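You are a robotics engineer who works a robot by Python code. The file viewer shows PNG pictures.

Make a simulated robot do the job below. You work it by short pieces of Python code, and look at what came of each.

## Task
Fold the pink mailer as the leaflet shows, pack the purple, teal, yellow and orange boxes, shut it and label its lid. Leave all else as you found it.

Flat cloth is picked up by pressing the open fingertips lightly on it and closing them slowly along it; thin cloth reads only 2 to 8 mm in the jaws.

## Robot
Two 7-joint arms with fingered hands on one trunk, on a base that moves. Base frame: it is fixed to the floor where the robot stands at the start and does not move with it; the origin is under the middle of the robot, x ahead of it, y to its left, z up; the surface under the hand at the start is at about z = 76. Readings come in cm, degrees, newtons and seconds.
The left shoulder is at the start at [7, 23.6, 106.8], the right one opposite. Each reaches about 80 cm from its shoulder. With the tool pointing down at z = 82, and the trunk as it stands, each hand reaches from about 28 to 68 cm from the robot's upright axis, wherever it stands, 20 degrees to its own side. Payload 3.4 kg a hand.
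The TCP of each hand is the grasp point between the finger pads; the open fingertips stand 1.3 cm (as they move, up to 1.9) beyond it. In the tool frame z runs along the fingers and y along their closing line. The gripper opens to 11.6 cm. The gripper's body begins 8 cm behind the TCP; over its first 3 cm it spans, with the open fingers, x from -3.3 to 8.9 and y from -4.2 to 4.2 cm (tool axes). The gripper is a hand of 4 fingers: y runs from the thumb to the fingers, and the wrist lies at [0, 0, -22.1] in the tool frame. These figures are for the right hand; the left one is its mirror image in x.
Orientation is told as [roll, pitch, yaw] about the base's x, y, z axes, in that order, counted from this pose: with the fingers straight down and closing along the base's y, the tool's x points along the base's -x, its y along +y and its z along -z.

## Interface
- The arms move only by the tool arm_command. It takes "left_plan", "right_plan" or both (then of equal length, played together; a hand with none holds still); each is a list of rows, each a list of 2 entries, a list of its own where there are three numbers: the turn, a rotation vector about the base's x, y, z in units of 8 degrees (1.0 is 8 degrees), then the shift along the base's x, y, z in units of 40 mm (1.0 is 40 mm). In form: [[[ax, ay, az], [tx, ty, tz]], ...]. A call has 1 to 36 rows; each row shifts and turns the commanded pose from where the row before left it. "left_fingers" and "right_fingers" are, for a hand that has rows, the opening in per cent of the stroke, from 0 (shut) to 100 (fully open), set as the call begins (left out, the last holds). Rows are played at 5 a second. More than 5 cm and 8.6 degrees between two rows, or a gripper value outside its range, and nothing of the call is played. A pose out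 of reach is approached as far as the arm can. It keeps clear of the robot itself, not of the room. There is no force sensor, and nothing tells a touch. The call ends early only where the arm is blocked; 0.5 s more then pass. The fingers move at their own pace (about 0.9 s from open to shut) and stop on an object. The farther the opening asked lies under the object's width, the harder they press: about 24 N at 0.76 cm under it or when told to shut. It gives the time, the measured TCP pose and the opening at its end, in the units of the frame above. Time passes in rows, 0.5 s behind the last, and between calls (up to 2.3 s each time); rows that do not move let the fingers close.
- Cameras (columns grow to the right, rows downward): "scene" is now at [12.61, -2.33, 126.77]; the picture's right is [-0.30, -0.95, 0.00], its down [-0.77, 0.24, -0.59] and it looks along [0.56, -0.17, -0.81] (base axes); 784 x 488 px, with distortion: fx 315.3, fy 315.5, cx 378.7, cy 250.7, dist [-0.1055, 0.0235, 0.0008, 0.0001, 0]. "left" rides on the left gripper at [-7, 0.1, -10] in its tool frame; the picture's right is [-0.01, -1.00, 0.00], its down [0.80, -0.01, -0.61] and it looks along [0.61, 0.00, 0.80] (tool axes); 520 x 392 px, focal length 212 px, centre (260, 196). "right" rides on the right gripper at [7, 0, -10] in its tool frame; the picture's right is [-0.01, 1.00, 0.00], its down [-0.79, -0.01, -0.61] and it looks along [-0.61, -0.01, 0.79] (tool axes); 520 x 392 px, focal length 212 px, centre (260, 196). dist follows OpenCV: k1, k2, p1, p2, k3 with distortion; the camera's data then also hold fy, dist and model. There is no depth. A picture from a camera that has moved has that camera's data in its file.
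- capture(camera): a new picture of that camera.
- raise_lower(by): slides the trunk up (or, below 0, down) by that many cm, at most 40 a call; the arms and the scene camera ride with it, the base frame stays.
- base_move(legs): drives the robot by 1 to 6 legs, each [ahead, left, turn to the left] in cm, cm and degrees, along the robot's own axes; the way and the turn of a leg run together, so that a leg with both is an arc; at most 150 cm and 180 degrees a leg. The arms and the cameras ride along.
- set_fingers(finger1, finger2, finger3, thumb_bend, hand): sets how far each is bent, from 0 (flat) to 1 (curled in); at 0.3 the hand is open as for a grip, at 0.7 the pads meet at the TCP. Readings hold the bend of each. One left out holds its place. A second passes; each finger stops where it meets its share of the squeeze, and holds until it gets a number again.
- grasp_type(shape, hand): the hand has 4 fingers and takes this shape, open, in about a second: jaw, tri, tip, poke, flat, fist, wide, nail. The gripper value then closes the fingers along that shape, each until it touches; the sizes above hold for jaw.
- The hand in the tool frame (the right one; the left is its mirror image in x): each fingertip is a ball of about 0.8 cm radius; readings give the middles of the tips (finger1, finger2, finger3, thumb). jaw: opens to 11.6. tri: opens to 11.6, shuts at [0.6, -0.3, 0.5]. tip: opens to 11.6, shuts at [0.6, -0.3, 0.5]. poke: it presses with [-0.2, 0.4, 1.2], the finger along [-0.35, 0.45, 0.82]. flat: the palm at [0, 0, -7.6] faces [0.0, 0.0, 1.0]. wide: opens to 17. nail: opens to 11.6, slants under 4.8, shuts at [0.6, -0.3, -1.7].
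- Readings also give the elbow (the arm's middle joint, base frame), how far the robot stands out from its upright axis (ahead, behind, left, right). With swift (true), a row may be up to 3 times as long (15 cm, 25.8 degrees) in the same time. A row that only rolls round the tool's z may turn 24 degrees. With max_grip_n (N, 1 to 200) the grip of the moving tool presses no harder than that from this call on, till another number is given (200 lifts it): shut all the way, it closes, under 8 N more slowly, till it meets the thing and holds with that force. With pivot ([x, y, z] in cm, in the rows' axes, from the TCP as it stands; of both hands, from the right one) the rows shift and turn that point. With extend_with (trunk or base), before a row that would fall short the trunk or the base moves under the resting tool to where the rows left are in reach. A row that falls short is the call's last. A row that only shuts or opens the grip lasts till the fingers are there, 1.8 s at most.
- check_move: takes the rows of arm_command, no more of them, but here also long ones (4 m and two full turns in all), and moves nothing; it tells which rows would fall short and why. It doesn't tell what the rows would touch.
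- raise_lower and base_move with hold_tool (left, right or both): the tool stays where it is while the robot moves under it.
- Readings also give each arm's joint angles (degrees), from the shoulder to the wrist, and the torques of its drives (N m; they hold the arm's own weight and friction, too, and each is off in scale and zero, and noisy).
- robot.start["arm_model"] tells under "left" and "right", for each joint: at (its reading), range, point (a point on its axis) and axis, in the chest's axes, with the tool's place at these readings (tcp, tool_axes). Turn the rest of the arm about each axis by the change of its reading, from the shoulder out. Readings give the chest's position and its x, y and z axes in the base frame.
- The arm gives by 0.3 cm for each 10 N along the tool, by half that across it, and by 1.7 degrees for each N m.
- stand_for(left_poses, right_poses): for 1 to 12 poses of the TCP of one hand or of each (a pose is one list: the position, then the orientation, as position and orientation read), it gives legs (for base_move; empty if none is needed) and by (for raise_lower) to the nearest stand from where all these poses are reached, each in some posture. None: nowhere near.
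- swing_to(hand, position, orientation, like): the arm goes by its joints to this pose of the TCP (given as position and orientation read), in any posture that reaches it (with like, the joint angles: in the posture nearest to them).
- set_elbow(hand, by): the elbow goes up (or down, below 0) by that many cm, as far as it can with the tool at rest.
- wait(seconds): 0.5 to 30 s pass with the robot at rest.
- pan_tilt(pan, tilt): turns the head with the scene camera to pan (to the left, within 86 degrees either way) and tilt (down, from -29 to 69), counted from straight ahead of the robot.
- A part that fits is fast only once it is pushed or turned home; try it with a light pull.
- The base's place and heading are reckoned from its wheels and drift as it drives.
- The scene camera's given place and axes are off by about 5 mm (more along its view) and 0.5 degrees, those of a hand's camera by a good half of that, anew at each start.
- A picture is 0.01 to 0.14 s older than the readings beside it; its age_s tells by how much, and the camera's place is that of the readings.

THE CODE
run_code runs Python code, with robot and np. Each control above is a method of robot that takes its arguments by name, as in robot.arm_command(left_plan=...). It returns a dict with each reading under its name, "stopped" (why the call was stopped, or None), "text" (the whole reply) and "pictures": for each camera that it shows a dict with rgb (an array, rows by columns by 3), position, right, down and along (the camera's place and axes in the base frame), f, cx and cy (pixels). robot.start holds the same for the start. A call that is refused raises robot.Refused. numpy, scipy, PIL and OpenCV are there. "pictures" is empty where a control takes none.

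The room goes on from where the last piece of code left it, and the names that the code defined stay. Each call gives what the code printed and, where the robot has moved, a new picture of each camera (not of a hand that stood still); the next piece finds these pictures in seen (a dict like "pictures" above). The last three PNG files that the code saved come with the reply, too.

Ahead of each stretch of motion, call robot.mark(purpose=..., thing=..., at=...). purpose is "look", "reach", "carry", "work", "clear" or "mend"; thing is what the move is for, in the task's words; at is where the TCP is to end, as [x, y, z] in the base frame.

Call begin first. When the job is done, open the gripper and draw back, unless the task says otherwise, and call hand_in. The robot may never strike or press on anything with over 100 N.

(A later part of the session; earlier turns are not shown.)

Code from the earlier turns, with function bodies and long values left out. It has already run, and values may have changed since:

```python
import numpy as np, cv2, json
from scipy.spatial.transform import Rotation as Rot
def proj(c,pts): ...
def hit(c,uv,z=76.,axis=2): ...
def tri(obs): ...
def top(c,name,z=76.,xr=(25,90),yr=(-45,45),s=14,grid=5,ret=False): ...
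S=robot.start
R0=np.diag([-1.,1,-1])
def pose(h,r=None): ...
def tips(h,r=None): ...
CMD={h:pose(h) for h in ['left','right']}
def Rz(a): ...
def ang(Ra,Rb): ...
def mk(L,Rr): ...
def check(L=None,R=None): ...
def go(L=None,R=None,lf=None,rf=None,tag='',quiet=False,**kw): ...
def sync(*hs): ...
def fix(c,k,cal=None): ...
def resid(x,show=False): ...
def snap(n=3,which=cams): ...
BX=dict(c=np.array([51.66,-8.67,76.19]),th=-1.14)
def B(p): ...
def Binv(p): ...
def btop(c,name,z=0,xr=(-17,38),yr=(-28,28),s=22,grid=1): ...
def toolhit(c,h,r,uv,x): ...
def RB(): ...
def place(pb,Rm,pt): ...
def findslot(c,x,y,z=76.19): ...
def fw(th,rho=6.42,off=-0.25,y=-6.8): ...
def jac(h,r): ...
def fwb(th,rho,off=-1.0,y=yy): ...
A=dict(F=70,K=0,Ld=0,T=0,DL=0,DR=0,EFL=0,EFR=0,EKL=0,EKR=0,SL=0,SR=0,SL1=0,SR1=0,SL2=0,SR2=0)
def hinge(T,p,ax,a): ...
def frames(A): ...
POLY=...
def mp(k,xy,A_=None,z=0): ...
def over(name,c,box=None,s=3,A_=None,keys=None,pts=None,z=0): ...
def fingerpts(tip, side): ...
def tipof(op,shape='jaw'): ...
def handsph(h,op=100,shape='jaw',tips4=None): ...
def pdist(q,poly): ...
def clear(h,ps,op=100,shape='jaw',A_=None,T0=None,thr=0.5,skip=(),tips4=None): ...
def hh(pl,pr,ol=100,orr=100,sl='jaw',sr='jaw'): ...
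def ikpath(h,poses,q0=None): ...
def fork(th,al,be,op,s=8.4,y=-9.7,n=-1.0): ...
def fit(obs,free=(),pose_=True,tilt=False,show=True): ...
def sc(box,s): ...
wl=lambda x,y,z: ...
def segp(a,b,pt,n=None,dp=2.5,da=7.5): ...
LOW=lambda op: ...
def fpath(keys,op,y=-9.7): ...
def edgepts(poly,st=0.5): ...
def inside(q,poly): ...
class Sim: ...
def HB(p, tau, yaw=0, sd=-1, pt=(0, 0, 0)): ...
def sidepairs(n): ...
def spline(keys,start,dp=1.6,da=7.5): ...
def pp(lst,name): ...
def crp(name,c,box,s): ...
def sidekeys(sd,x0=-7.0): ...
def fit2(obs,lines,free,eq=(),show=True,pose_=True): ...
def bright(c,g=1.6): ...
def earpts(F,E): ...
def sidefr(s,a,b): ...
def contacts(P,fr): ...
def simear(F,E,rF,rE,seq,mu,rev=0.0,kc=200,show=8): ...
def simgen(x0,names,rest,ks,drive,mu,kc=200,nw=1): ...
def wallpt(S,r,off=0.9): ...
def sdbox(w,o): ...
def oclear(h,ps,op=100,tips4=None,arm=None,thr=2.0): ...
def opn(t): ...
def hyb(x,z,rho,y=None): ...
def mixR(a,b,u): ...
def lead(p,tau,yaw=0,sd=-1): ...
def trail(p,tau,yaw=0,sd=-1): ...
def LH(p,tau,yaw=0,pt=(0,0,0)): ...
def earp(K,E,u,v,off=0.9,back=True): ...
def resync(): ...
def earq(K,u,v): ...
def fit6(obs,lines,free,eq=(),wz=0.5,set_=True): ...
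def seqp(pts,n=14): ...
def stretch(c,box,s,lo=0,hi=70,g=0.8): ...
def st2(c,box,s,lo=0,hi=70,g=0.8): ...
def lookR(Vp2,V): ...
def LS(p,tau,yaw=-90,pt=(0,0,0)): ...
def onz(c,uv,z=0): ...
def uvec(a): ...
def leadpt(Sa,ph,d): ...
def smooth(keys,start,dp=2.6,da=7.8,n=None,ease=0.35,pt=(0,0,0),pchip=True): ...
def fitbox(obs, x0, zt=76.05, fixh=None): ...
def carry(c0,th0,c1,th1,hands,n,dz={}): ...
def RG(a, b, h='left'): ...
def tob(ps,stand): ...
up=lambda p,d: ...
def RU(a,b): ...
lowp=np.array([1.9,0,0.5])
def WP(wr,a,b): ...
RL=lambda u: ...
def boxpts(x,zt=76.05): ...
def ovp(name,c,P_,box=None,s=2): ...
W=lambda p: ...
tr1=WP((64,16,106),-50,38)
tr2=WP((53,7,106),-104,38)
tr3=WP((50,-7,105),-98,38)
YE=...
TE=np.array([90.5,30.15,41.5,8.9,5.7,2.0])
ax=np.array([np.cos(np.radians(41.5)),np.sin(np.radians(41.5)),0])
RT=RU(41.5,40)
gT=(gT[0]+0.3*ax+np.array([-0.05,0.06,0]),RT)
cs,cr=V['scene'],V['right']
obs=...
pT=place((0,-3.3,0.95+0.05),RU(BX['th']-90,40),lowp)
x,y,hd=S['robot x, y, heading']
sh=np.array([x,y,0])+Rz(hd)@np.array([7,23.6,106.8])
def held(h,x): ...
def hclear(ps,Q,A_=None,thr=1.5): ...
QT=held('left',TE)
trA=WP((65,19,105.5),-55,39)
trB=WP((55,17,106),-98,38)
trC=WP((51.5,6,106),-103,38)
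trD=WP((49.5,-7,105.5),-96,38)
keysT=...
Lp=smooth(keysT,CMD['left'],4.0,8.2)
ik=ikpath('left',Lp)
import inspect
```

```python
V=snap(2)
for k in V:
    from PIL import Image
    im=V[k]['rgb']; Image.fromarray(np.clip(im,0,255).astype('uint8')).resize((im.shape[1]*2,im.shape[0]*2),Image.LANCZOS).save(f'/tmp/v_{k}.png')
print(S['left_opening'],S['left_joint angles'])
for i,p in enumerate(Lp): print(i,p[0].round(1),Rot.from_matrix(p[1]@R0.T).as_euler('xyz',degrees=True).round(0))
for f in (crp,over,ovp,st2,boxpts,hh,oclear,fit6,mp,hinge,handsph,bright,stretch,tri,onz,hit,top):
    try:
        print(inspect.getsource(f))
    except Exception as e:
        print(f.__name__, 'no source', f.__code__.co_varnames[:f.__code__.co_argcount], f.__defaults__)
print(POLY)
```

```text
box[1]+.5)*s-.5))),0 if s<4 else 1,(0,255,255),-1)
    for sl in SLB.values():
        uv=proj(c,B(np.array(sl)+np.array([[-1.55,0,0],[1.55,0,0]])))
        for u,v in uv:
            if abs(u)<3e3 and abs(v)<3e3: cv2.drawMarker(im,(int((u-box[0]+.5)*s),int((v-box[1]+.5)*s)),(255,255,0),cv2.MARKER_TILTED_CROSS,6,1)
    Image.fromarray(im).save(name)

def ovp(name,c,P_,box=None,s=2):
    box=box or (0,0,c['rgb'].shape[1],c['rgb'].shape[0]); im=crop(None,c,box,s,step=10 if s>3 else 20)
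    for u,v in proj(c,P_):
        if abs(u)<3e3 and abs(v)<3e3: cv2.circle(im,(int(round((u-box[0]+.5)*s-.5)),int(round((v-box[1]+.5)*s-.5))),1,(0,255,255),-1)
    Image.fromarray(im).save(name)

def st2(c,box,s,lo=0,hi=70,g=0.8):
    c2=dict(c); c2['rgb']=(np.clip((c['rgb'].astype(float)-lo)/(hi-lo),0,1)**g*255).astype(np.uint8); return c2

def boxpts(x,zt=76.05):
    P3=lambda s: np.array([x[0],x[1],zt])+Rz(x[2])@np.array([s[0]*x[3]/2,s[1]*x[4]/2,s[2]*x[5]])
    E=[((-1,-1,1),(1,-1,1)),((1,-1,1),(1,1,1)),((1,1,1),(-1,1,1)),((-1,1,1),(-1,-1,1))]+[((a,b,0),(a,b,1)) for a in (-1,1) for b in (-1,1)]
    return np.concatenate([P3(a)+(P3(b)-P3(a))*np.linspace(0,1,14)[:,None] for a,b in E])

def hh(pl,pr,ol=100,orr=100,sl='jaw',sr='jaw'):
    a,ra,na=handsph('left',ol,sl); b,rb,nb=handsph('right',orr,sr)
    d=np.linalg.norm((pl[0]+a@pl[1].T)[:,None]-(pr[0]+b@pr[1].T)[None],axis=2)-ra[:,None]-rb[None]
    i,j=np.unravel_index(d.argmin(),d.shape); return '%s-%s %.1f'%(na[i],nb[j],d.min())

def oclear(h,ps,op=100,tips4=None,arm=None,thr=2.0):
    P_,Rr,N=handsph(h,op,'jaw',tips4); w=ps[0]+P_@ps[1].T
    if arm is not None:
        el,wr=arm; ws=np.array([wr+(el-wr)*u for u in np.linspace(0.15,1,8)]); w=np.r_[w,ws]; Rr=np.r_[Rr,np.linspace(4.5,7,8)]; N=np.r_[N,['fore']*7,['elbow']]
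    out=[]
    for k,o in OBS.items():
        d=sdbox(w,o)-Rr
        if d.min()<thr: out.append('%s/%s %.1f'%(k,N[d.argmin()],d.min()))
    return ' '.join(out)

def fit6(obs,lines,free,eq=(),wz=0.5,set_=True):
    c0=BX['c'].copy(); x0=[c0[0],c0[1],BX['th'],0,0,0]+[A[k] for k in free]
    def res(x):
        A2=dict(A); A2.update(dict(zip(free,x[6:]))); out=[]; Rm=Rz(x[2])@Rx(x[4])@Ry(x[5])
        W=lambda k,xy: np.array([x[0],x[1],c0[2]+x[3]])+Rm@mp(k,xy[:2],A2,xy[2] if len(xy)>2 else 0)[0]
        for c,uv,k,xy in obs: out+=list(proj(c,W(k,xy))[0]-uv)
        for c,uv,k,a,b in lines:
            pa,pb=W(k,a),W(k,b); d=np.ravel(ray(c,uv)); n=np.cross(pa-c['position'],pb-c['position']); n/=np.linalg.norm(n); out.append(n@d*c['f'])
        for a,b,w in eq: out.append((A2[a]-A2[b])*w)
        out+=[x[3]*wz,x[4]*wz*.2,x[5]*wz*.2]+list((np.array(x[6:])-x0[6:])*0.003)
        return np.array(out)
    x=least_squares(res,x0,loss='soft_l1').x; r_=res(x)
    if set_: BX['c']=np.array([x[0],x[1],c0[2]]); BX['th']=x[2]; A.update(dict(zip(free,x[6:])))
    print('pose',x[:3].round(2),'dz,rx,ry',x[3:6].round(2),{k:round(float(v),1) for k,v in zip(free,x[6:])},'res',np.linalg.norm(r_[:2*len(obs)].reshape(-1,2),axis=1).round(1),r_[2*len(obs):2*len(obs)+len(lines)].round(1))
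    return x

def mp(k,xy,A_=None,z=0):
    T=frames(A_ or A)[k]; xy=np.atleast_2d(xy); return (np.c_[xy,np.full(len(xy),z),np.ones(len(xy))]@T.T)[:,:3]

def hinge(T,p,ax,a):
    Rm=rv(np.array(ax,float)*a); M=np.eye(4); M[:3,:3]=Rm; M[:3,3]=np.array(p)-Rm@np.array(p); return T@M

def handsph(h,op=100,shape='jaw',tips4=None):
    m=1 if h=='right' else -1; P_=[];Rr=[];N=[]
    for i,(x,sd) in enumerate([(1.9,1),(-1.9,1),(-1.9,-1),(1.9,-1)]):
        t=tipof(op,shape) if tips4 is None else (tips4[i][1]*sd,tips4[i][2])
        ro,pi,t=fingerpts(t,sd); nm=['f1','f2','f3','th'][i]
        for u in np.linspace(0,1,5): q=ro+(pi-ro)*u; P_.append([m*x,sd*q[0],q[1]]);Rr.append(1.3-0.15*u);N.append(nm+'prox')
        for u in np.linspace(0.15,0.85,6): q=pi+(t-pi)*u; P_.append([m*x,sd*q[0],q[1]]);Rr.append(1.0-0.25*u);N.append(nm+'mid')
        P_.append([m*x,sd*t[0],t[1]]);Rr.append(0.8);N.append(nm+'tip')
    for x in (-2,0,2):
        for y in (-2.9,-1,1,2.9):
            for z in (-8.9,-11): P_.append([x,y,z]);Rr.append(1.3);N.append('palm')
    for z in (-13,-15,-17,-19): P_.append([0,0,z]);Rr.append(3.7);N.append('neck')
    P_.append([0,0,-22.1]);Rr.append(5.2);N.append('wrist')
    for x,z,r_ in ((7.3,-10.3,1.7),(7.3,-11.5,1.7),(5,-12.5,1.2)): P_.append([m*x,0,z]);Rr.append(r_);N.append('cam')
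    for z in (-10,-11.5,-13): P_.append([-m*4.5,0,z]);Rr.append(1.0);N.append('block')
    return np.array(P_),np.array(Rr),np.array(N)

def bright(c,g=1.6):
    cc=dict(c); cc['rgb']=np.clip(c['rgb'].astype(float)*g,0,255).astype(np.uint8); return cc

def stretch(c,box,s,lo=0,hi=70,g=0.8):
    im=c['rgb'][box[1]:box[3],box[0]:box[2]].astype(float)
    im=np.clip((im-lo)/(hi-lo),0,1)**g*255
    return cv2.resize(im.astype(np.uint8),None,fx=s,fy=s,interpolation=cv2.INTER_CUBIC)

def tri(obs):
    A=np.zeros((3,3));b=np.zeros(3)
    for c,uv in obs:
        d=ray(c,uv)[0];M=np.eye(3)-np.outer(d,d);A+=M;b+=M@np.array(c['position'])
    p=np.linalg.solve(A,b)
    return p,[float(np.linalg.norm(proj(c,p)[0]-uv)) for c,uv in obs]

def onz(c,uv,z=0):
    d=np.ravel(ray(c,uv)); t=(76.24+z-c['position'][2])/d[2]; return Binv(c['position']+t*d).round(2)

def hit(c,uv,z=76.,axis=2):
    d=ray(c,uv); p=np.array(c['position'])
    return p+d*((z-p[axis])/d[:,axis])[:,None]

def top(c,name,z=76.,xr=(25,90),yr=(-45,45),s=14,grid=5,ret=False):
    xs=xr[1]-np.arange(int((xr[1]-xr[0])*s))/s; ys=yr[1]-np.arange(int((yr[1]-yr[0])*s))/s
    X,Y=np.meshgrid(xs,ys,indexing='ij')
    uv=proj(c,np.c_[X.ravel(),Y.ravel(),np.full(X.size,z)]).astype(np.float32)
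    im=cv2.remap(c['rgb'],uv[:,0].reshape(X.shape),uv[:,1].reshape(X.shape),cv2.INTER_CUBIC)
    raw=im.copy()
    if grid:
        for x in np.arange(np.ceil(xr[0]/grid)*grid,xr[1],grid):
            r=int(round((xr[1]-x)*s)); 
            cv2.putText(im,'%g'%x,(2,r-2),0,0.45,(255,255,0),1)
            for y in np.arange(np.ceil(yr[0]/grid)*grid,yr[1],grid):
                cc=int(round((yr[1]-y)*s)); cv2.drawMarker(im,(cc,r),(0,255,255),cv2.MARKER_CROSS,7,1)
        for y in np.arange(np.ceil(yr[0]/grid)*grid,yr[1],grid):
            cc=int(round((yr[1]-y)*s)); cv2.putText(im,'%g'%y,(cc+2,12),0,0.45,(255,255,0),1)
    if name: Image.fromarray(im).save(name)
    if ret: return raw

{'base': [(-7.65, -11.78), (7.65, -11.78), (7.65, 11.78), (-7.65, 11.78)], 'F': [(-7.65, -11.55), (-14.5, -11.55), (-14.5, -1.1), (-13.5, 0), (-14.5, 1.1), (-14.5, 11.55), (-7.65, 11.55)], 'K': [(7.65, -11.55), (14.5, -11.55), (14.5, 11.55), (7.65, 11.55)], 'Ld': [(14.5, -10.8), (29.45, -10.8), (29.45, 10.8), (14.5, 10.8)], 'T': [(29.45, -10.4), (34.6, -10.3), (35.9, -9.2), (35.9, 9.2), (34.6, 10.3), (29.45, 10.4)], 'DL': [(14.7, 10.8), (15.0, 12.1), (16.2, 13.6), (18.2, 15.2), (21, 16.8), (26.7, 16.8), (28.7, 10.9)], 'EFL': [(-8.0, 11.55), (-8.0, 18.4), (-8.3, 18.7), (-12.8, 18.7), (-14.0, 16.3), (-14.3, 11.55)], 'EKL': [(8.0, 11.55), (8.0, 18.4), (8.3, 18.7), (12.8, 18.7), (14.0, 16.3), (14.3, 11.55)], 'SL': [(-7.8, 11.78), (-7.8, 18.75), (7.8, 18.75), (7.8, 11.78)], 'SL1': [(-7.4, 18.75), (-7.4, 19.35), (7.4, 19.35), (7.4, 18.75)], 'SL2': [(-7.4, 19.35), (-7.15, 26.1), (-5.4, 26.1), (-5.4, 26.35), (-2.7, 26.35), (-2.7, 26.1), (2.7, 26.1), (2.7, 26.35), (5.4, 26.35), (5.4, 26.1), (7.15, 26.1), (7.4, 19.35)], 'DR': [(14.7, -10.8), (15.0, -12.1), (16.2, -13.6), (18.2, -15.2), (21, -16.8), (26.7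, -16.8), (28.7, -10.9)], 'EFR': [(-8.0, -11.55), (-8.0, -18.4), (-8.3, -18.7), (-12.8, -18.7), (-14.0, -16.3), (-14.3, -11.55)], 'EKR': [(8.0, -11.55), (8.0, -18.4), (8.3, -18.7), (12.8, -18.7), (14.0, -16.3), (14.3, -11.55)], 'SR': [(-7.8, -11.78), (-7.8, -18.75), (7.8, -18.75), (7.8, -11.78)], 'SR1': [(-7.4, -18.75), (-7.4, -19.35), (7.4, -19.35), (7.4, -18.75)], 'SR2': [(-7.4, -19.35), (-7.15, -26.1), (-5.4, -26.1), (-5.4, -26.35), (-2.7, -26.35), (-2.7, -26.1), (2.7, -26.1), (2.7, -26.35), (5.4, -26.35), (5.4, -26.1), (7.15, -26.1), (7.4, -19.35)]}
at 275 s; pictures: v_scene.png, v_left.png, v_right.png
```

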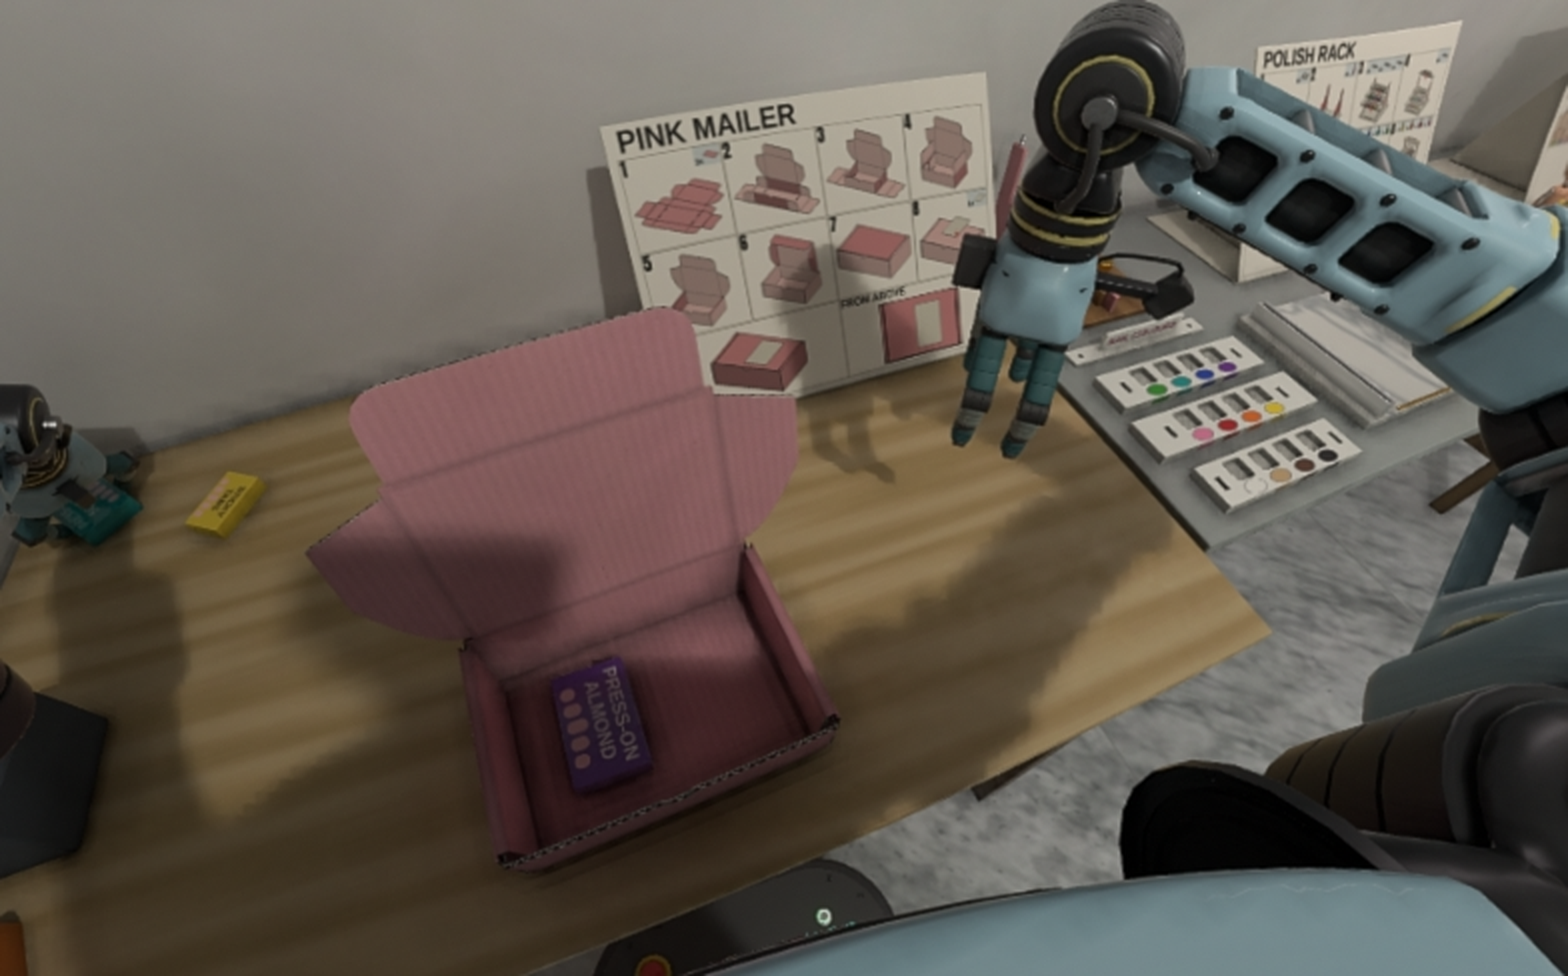

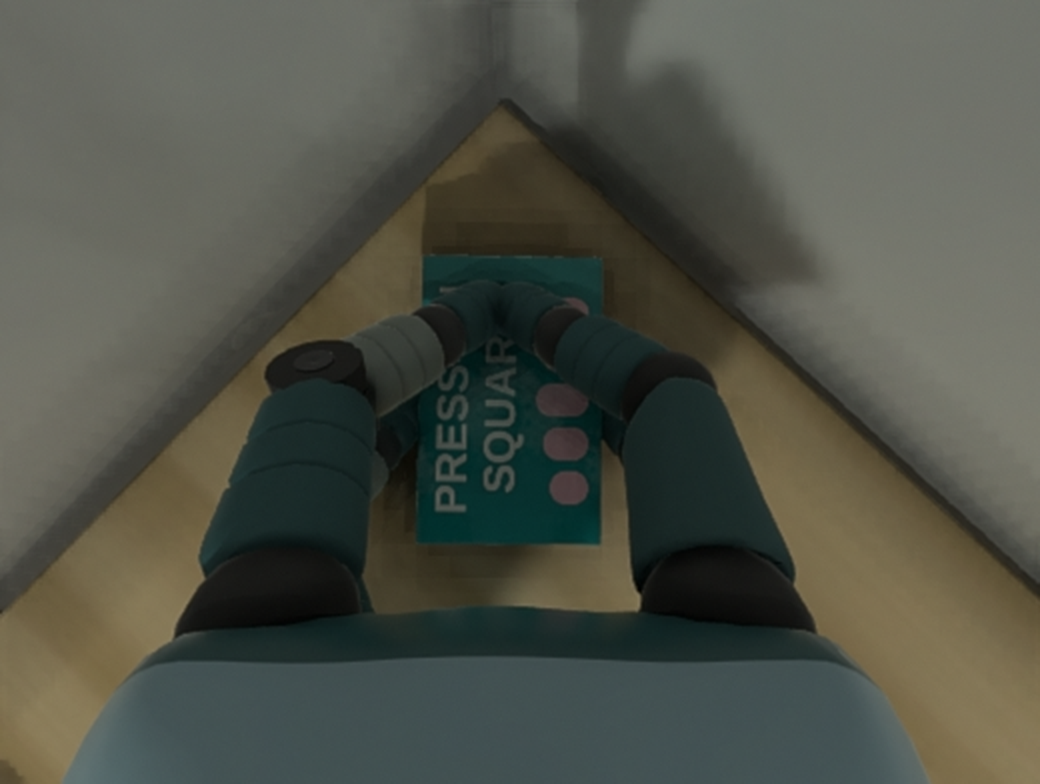

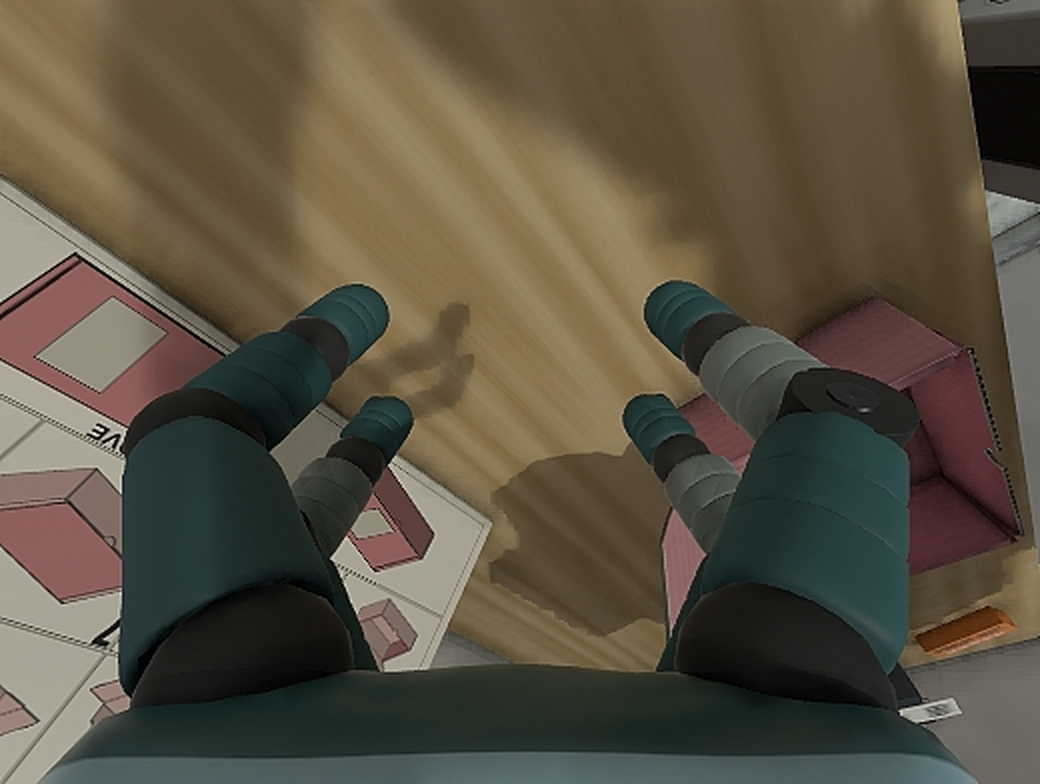

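```python
print([p[0].round(1).tolist() for p in Lp[::3]], Lp[-1][0])
QT=held('left',TE) if len(TE)==6 else None
print(TE)
robot.mark(purpose='carry',thing='teal box',at=[float(v) for v in pT[0]])
go(L=Lp,tag='carry teal')
V=snap(2)
```

```text
[[90.1, 30.2, 80.2], [87.5, 27.2, 84.2], [86.1, 22.5, 86.0], [83.8, 17.9, 87.0], [80.3, 13.1, 87.7], [75.5, 9.0, 88.2], [68.8, 6.6, 88.4], [58.4, 5.1, 88.6], [51.4, 1.7, 88.6], [48.4, -8.1, 88.6], [48.2, -17.9, 88.3], [47.7, -24.3, 85.1]] [ 47.60640802 -25.20669435  83.84431868]
[90.64979114 30.28252401 41.5         8.9         5.7         2.        ]
left p [ 47.59 -25.32  83.86] ori [-0.1, -39.8, -89.3] err [-0.02 -0.11  0.02] [ 0.2  0.1 -0.2] open 1.2 elb [48.55, 19.18, 105.0] q [85.5, 45.2, -99.7, 136.9, -109.2, 44.3, -78.2]
right p [ 54.82 -52.76  93.  ] ori [0.2, 0.0, 50.0] err [-0.02 -0.17  0.1 ] [ 0.2 -0.1  0.1] open 6.63 elb [30.27, -69.66, 107.8] q [90.7, 72.8, -75.7, 117.1, -82.9, 103.2, 80.2]
at 288 s; pictures: scene, left
```

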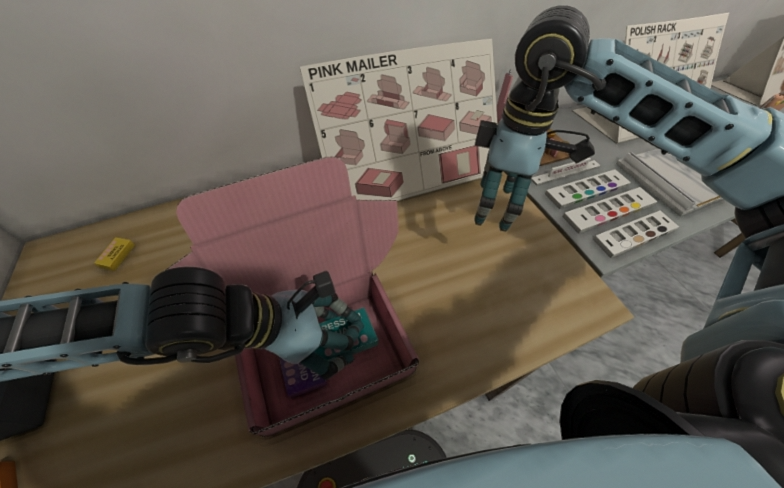

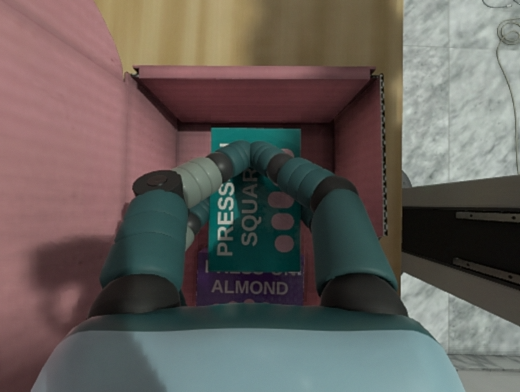

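```python
c=V['left']
# teal corners in tool frame from grasp
cor=np.array([np.array([TE[0],TE[1],76.05])+Rz(TE[2])@np.array([a*TE[3]/2,b*TE[4]/2,TE[5]]) for a in (-1,1) for b in (-1,1)])
pg=np.array([90.89,30.71,78.65]); Rg=gT[1]
ct=(cor-pg)@Rg
p,R_=pose('left'); w=p+ct@R_.T
print(Binv(w).round(2), proj(c,w).round(0))
print(Binv(pT[0]+ct@pT[1].T).round(2))
ovp('/tmp/a.png',bright(c),np.r_[w,B([[-4.2,1,1.9],[5,1,1.9],[-7.4,-10.85,0],[7.4,-10.85,0],[-7.4,-11.1,7],[7.4,-11.1,7]])],(100,40,420,320),4)
print(onz(c,(198,246),1.9),onz(c,(302,246),1.9), onz(c,(178,123),0), onz(c,(333,123),0))
```

```text
[[-3.01  0.68  7.04]
 [ 2.69  0.66  7.03]
 [-3.04 -8.22  7.01]
 [ 2.66 -8.24  7.  ]] [[304. 269.]
 [210. 269.]
 [303. 126.]
 [212. 126.]]
[[-3.01  0.48  2.  ]
 [ 2.69  0.48  2.  ]
 [-3.01 -8.42  2.  ]
 [ 2.69 -8.42  2.  ]]
[4.89 0.24 1.9 ] [-3.99  0.27  1.9 ] [  7.48 -11.14   0.  ] [ -7.5  -11.19   0.  ]
at 288 s; pictures: a.png
```

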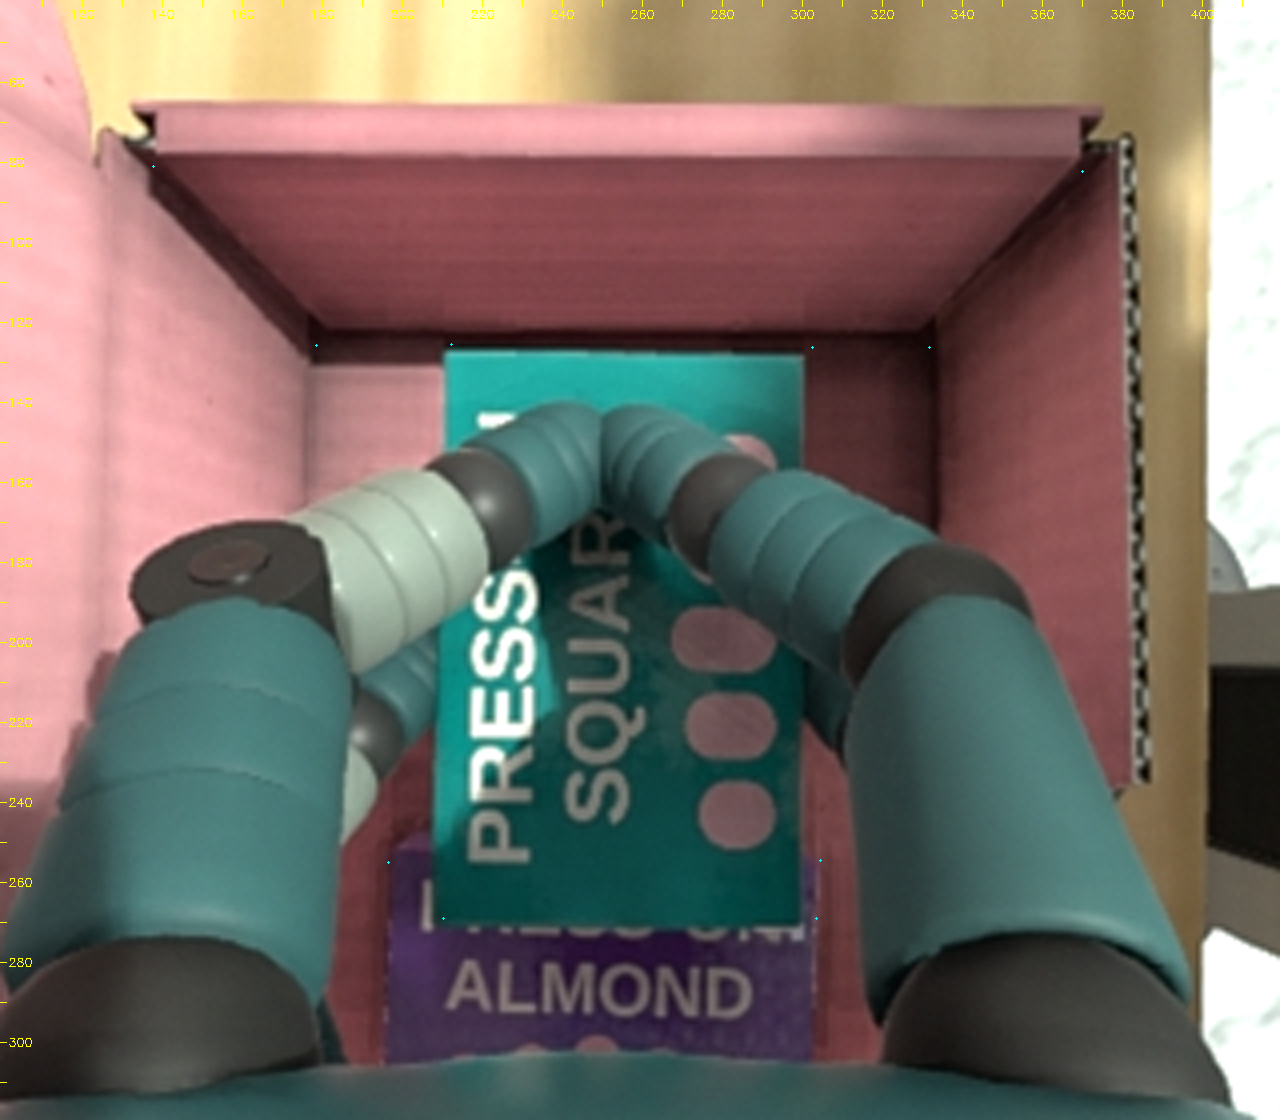

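```python
pT=place((0.15,-3.6,1.0),RU(BX['th']-90,40),lowp)
print(clear('left',pT,58))
robot.mark(purpose='carry',thing='teal box',at=[float(v) for v in pT[0]])
go(L=smooth([pT],CMD['left'],dp=1.4),tag='set teal')
robot.mark(purpose='clear',thing='teal box',at=[float(v) for v in pT[0]])
go(L=[pT]*2,lf=60,max_grip_n=200,tag='release teal')
V=snap(2)
print(trA,trB,trC,trD)
```

```text
base/f2tip^0.2 base/f3tip^0.2 table/f2tip 0.4
left p [ 47.83 -25.81  78.99] ori [-0.1, -39.9, -89.4] err [ 0.07 -0.01  0.15] [ 0.1  0.1 -0.3] open 1.2 elb [49.09, 17.9, 102.46] q [80.0, 42.6, -104.6, 132.7, -118.5, 40.3, -77.2]
right p [ 54.81 -52.75  93.02] ori [0.2, 0.0, 50.0] err [-0.03 -0.16  0.12] [ 0.2 -0.1  0.1] open 6.63 elb [30.11, -69.29, 107.87] q [90.8, 72.7, -75.6, 117.0, -82.7, 103.4, 80.3]
left p [ 47.7  -25.74  78.77] ori [-0.1, -39.9, -89.3] err [-0.06  0.06 -0.07] [ 0.1  0.1 -0.2] open 6.97 elb [49.09, 17.9, 102.46] q [79.9, 42.6, -104.7, 132.6, -118.6, 40.3, -77.2]
right p [ 54.82 -52.76  93.  ] ori [0.2, 0.0, 50.0] err [-0.02 -0.17  0.1 ] [ 0.2 -0.1  0.1] open 6.63 elb [30.11, -69.29, 107.87] q [90.8, 72.7, -75.6, 117.0, -82.7, 103.4, 80.3]
(array([72.97728997,  7.60724923, 88.32507425]), array([[-0.44575261,  0.81915204,  0.36096335],
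       [ 0.6366007 ,  0.57357644, -0.51550908],
       [-0.62932039,  0.        , -0.77714596]])) (array([53.10639428,  3.52629521, 88.58496235]), array([[ 0.1096699 ,  0.99026807, -0.08568352],
       [ 0.78034189, -0.1391731 , -0.6096699 ],
       [-0.61566148,  0.        , -0.78801075]])) (array([48.43928927, -7.25739467, 88.58496235]), array([[ 0.17726385,  0.97437006, -0.1384937 ],
       [ 0.76781409, -0.22495105, -0.59988211],
       [-0.61566148,  0.        , -0.78801075]])) (array([ 48.07777333, -20.53158286,  88.08496235]), array([[ 0.08236955,  0.9945219 , -0.06435415],
       [ 0.78369395, -0.10452846, -0.61228882],
       [-0.61566148,  0.        , -0.78801075]]))
at 293 s; pictures: scene, left
```

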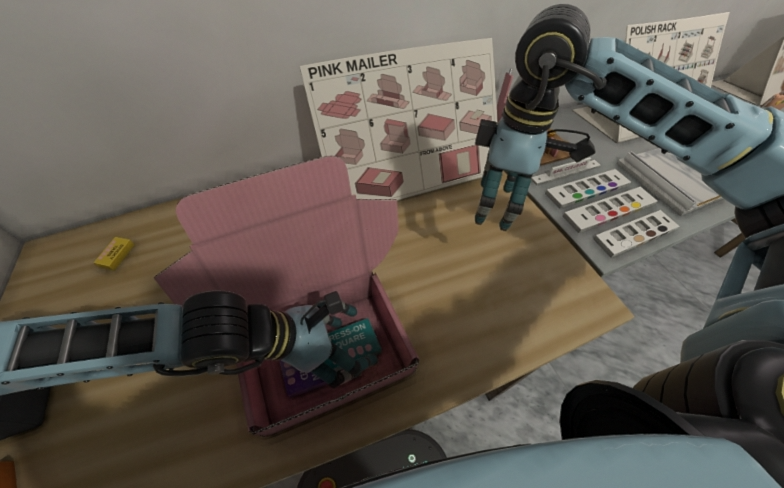

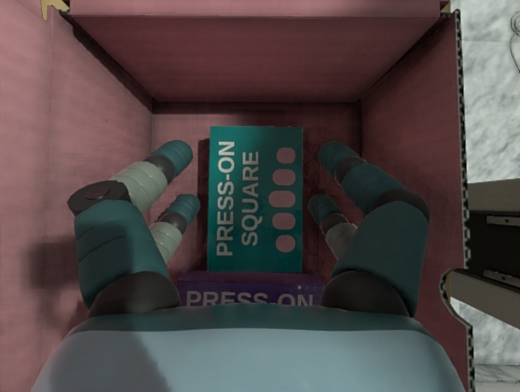

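```python
print(YE)
RY=RU(YE[2],28)
gY=(np.array([YE[0],YE[1],76.98])-RY@np.array(lowp),RY)
aY=(gY[0]+np.array([0,0,4.0])-1.0*RY[:,2],RY)
k1=(CMD['left'][0]+np.array([0,0.8,5.0]),CMD['left'][1])
mA=(np.array([70,7.5,88.3]),RU(-52,34))
keys=[k1,trD,trC,trB,mA,(np.array([80.5,13.5,85.5]),RU(-38,29)),aY]
Lp=smooth(keys,CMD['left'],dp=3.0)
print(len(Lp))
ik=ikpath('left',Lp)
for i,(p,k) in enumerate(zip(Lp,ik)):
    print(i,p[0].round(1),k[0].round(0),'w-sh %.1f'%np.linalg.norm(k[2]-sh),clear('left',p,60,thr=1.2),'|',oclear('left',p,60,arm=(k[1],k[2])))
check(L=Lp)
```

```text
[ 84.71408872  14.9303299  -33.83770425   7.02818972   4.16419169   1.55185021]
27
0 [ 47.8 -25.7  80.4] [  82.   43. -103.  133. -116.   41.  -77.] w-sh 27.8  | 
1 [ 47.8 -25.4  82.4] [  84.   45. -102.  135. -112.   42.  -78.] w-sh 27.0  | 
2 [ 47.8 -24.6  84.7] [  88.   47. -100.  137. -105.   44.  -81.] w-sh 26.3  | 
3 [ 47.9 -22.5  87.1] [ 92.  52. -98. 138. -92.  46. -92.] w-sh 25.8  | 
4 [ 48.1 -20.1  88.1] [  94.   57.  -97.  138.  -83.   49. -104.] w-sh 25.7  | 
5 [ 48.2 -17.4  88.3] [  93.   63.  -96.  139.  -77.   52. -114.] w-sh 25.5  | 
6 [ 48.2 -14.5  88.5] [  93.   70.  -95.  139.  -72.   55. -123.] w-sh 25.3  | 
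7 [ 48.3 -11.5  88.5] [  93.   77.  -95.  139.  -67.   58. -132.] w-sh 25.2  | 
8 [48.4 -8.5 88.6] [  92.   83.  -94.  139.  -64.   61. -140.] w-sh 25.5  | 
9 [48.6 -5.7 88.6] [  92.   89.  -94.  138.  -60.   65. -147.] w-sh 26.1  | 
10 [49.5 -2.6 88.6] [  92.   93.  -94.  134.  -58.   69. -154.] w-sh 27.6  | 
11 [50.7  0.4 88.6] [  92.   95.  -94.  130.  -56.   72. -159.] w-sh 29.6  | wall/elbow 1.9
12 [52.2  2.7 88.6] [  92.   96.  -94.  126.  -55.   74. -161.] w-sh 31.4  | wall/elbow 1.9
13 [53.9  4.  88.6] [  92.   96.  -94.  123.  -56.   73. -160.] w-sh 32.5  | wall/elbow 1.9
14 [56.1  4.8 88.6] [  92.   96.  -94.  121.  -57.   71. -155.] w-sh 33.5  | wall/elbow 1.9
15 [58.8  5.3 88.5] [  92.   94.  -94.  118.  -60.   67. -149.] w-sh 34.4  | wall/elbow 2.0
16 [61.8  5.8 88.5] [  92.   92.  -93.  116.  -63.   64. -141.] w-sh 35.4  | 
17 [64.9  6.3 88.4] [  92.   89.  -93.  113.  -68.   61. -131.] w-sh 36.5  | 
18 [67.9  6.9 88.4] [  92.   85.  -93.  110.  -72.   59. -122.] w-sh 37.8  | 
19 [70.6  7.7 88.3] [  93.   81.  -93.  106.  -76.   58. -115.] w-sh 39.3  | 
20 [73.1  9.1 87.9] [  93.   78.  -94.  100.  -78.   58. -112.] w-sh 41.3  | 
21 [75.4 10.8 87.3] [  92.   74.  -94.   93.  -78.   59. -112.] w-sh 43.7  | 
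22 [77.8 12.3 86.5] [  92.   70.  -95.   85.  -78.   59. -114.] w-sh 46.3  | 
23 [80.3 13.4 85.6] [  91.   65.  -95.   76.  -77.   59. -116.] w-sh 48.8  | 
24 [82.6 14.  84.7] [  90.   60.  -95.   68.  -76.   59. -117.] w-sh 51.0  | 
25 [84.3 14.3 83.8] [  88.   55.  -95.   60.  -74.   59. -119.] w-sh 52.6  | 
26 [85.5 14.4 83.2] [  87.   51.  -94.   54.  -74.   59. -120.] w-sh 53.8  | 
every row is in reach
left fingertips at the last pose, as now bent (base frame): [[89.4, 16.9, 83.6], [86.8, 18.9, 81.8], [81.9, 11.6, 81.8], [84.5, 9.8, 83.7]]
at 293 s; pictures: scene
```

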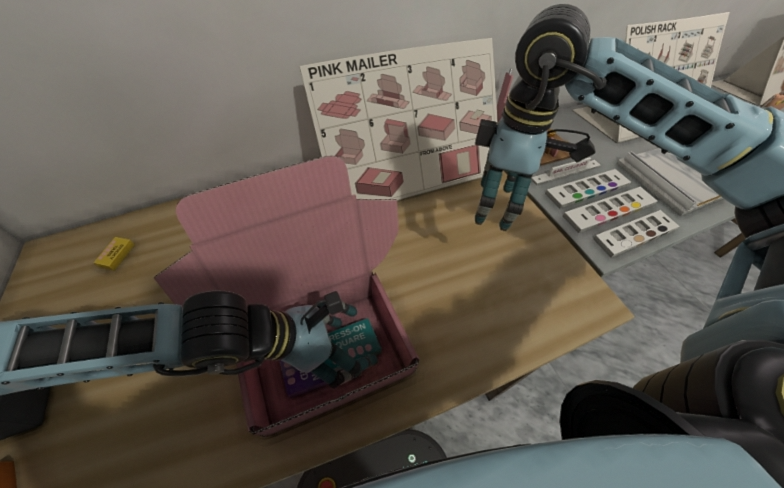

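```python
robot.mark(purpose='reach',thing='yellow box',at=[float(v) for v in gY[0]])
go(L=Lp,tag='to yellow')
V=snap(2)
ovp('/tmp/a.png',bright(V['left']),boxpts(YE),(140,80,380,300),4)
```

```text
left p [85.58 14.5  83.15] ori [0.0, -28.0, -34.0] err [ 0.06  0.11 -0.05] [-0.  -0.  -0.2] open 6.85 elb [46.37, 21.97, 105.56] q [87.4, 52.9, -93.5, 56.9, -75.2, 59.3, -119.1]
right p [ 54.87 -52.69  92.96] ori [0.2, 0.0, 50.0] err [ 0.03 -0.1   0.06] [ 0.2 -0.1  0.1] open 6.63 elb [29.82, -69.72, 107.67] q [91.0, 72.7, -75.4, 117.0, -82.5, 103.6, 80.3]
at 299 s; pictures: scene, left, a.png
```

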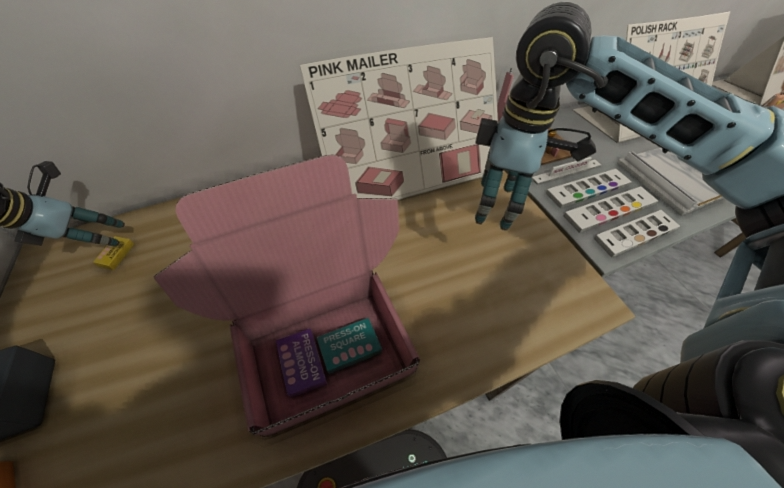

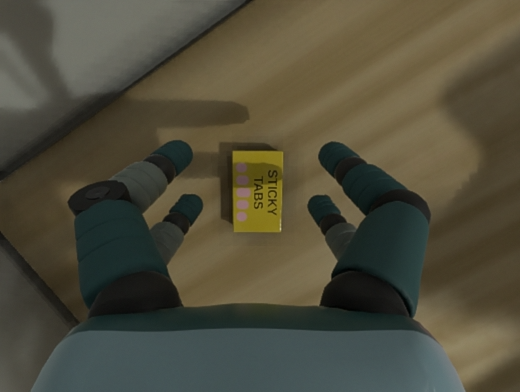

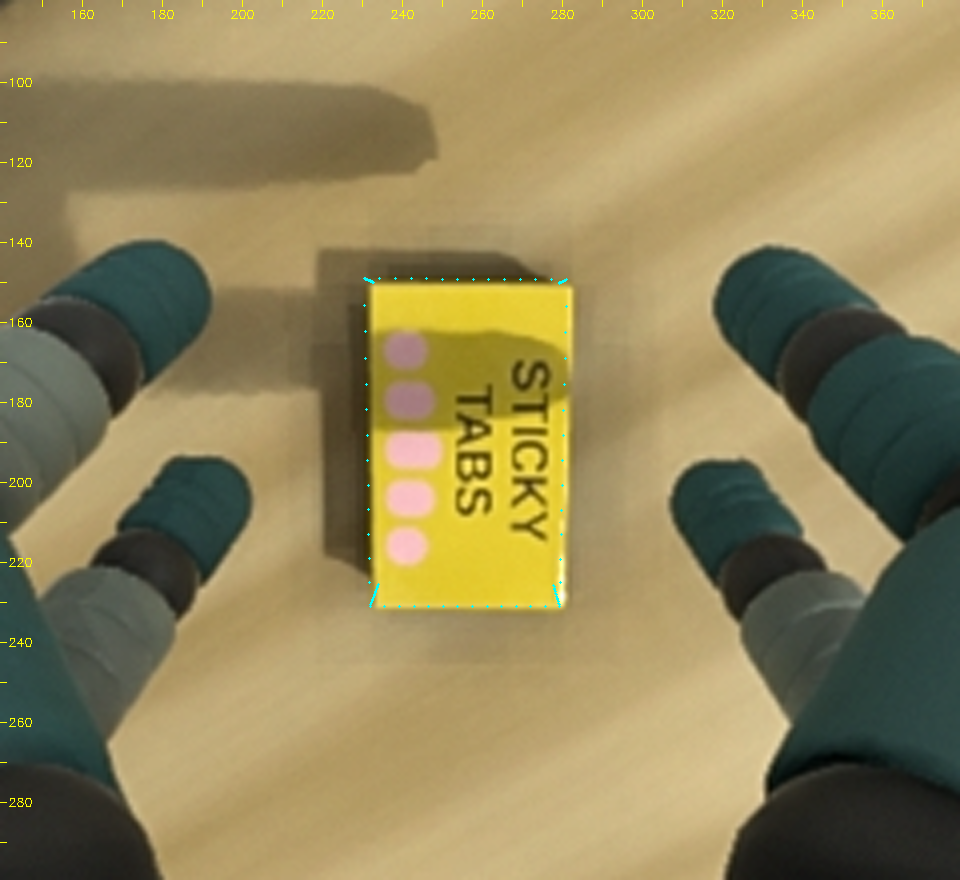

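```python
robot.mark(purpose='reach',thing='yellow box',at=[float(v) for v in gY[0]])
go(L=smooth([gY],CMD['left'],dp=1.5),lf=50,tag='down yellow')
print(tips('left'))
go(L=[gY]*2,lf=0,max_grip_n=20,tag='grip yellow')
print(tips('left'))
QY=held('left',YE)
pY=place((0.15,-4.2,2.95),RU(BX['th']-90,28),lowp)
RC=lambda a: RU(a,28)
keys=[(gY[0]+np.array([-0.8,0,3.5]),RY),(np.array([80.5,13,86]),RC(-40)),(np.array([70,8.5,88.6]),RC(-52)),(np.array([54.5,5.2,88.8]),RU(-80,32)),(np.array([50,-6,88.8]),RU(-98,32)),(np.array([48.6,-19.5,88.3]),RU(-95,30)),(pY[0]+np.array([0,0.4,4]),pY[1])]
Lp=smooth(keys,CMD['left'],dp=2.8)
print(len(Lp))
ik=ikpath('left',Lp)
for i,(p,k) in enumerate(zip(Lp,ik)):
    print(i,p[0].round(1),k[0].round(0),'w-sh %.1f'%np.linalg.norm(k[2]-sh),clear('left',p,40,thr=1.2),'|',hclear(p,QY),'|',oclear('left',p,40,arm=(k[1],k[2])))
check(L=Lp)
```

```text
left p [85.87 14.04 78.39] ori [0.1, -27.9, -33.8] err [-0.04 -0.09  0.08] [0.1 0.  0.1] open 5.72 elb [47.12, 20.91, 103.61] q [81.5, 49.9, -93.0, 52.6, -74.0, 54.4, -122.0]
right p [ 54.87 -52.69  92.96] ori [0.2, 0.0, 50.0] err [ 0.03 -0.1   0.06] [ 0.2 -0.1  0.1] open 6.63 elb [30.32, -69.29, 107.3] q [91.0, 72.8, -75.4, 117.0, -82.5, 103.6, 80.3]
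[[89.57905137 16.0946903  78.93761817]
 [86.65633233 17.91880224 77.17074833]
 [82.65342185 11.8379844  77.10701431]
 [85.24196381  9.98445253 78.96140642]]
left p [85.86 14.05 78.4 ] ori [0.1, -27.9, -33.8] err [-0.05 -0.08  0.09] [0.1 0.  0.1] open 1.65 elb [47.12, 20.91, 103.61] q [81.5, 49.9, -93.0, 52.6, -74.1, 54.4, -122.0]
right p [ 54.86 -52.7   92.96] ori [0.2, 0.0, 50.0] err [ 0.02 -0.11  0.06] [ 0.2 -0.1  0.1] open 6.63 elb [30.53, -69.37, 107.64] q [91.0, 72.7, -75.4, 117.0, -82.5, 103.6, 80.3]
[[88.27950296 14.27228991 78.96079644]
 [86.33432924 17.31967989 77.05181411]
 [83.1104203  12.51031219 77.01584938]
 [86.86868289 12.497006   78.90375438]]
26
0 [85.7 14.1 79.9] [  83.   50.  -93.   53.  -74.   56. -121.] w-sh 54.2  |  | 
1 [85.1 14.1 81.8] [  85.   53.  -93.   57.  -75.   58. -119.] w-sh 53.4  |  | 
2 [83.6 13.8 83.9] [  88.   57.  -93.   64.  -76.   60. -117.] w-sh 52.0  |  | 
3 [81.1 13.2 85.7] [  90.   62.  -93.   73.  -77.   62. -117.] w-sh 49.8  |  | 
4 [78.7 12.3 86.7] [  91.   67.  -93.   81.  -77.   63. -116.] w-sh 47.8  |  | 
5 [76.1 11.1 87.6] [  93.   71.  -93.   89.  -78.   64. -115.] w-sh 45.4  |  | 
6 [73.4  9.8 88.2] [  93.   75.  -92.   96.  -78.   65. -114.] w-sh 42.9  |  | 
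7 [70.7  8.7 88.6] [  94.   79.  -92.  103.  -78.   66. -114.] w-sh 40.5  |  | 
8 [67.8  8.  88.7] [  94.   83.  -92.  109.  -77.   66. -116.] w-sh 38.2  |  | 
9 [64.6  7.4 88.7] [  94.   88.  -92.  115.  -75.   66. -120.] w-sh 35.8  |  | 
10 [61.3  7.  88.8] [  94.   93.  -92.  121.  -72.   67. -125.] w-sh 33.6  |  | wall/elbow 1.9
11 [58.2  6.5 88.8] [  94.   98.  -92.  126.  -69.   68. -131.] w-sh 31.7  |  | wall/elbow 1.7
12 [55.7  5.8 88.8] [  94.  101.  -92.  129.  -67.   69. -137.] w-sh 30.3  |  | wall/elbow 1.7
13 [54.   4.7 88.8] [  94.  101.  -92.  131.  -65.   71. -141.] w-sh 29.4  |  | wall/elbow 1.7
14 [52.6  2.6 88.8] [  94.  100.  -92.  133.  -64.   71. -143.] w-sh 28.3  |  | wall/elbow 1.7
15 [51.4 -0.4 88.8] [  94.   95.  -92.  136.  -65.   70. -141.] w-sh 27.1  |  | wall/elbow 1.8
16 [50.5 -3.7 88.8] [  94.   90.  -92.  138.  -66.   68. -137.] w-sh 26.1  |  | 
17 [49.9 -6.7 88.8] [  94.   83.  -92.  139.  -68.   66. -132.] w-sh 25.7 DL/f2prox^1.1 |  | 
18 [49.5 -9.6 88.8] [  94.   77.  -93.  139.  -70.   64. -126.] w-sh 25.5  |  | 
19 [ 49.2 -12.6  88.7] [  94.   70.  -93.  139.  -74.   62. -118.] w-sh 25.5  |  | 
20 [ 49.  -15.5  88.6] [  95.   62.  -93.  139.  -78.   60. -109.] w-sh 25.7  |  | 
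21 [ 48.7 -18.4  88.4] [  96.   55.  -94.  138.  -82.   58. -100.] w-sh 26.2  |  | 
22 [ 48.4 -21.1  87.9] [ 96.  48. -95. 136. -87.  57. -91.] w-sh 26.9  |  | 
23 [ 48.1 -23.5  86.7] [ 96.  41. -97. 134. -92.  56. -83.] w-sh 27.7  |  | 
24 [ 47.9 -25.2  85.4] [ 95.  36. -98. 132. -97.  56. -77.] w-sh 28.5  |  | 
25 [ 47.8 -26.3  84.5] [ 94.  33. -99. 131. -99.  55. -74.] w-sh 29.1  |  | 
every row is in reach
left fingertips at the last pose, as now bent (base frame): [[49.2, -28.2, 85.0], [50.6, -24.9, 83.2], [44.9, -24.9, 83.2], [47.0, -28.1, 85.0]]
at 303 s; pictures: scene, left
```

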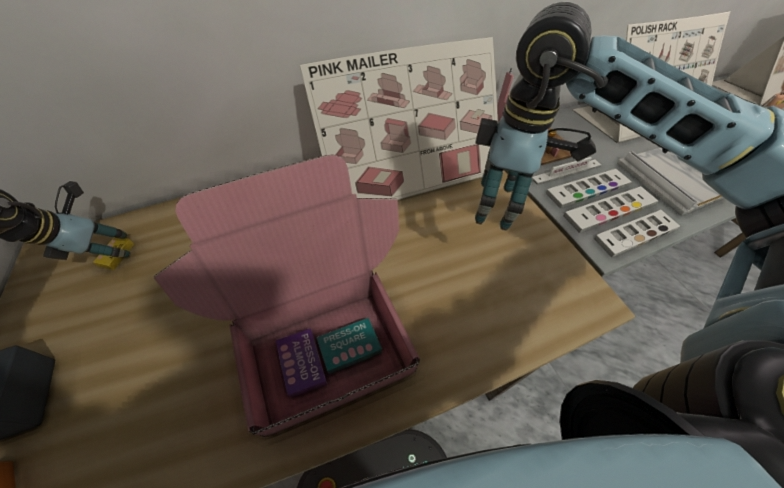

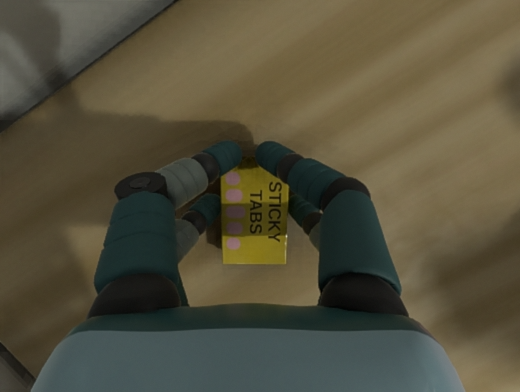

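```python
robot.mark(purpose='carry',thing='yellow box',at=[float(v) for v in pY[0]])
go(L=Lp,tag='carry yellow')
V=snap(2)
p,R_=pose('left'); w=p+QY@R_.T
ovp('/tmp/a.png',bright(V['left']),w,(100,40,420,320),3)
print(Binv(pY[0]+QY@pY[1].T).round(2)[[0,1,-2,-1]])
```

```text
left p [ 47.68 -26.5   84.55] ori [-0.3, -27.9, -89.0] err [-0.09 -0.19  0.03] [0.1 0.3 0. ] open 1.49 elb [51.48, 13.85, 108.33] q [95.1, 32.6, -99.7, 130.9, -99.0, 55.0, -73.2]
right p [ 54.84 -52.77  92.96] ori [0.2, 0.0, 50.0] err [ 0.   -0.18  0.06] [ 0.2 -0.1  0.1] open 6.63 elb [30.06, -69.46, 107.96] q [92.4, 72.8, -77.0, 116.9, -82.3, 103.2, 80.2]
[[-1.84 -0.69  1.93]
 [-1.83 -0.69  3.48]
 [ 2.32 -7.72  1.93]
 [ 2.32 -7.72  3.49]]
at 313 s; pictures: scene, left, a.png
```

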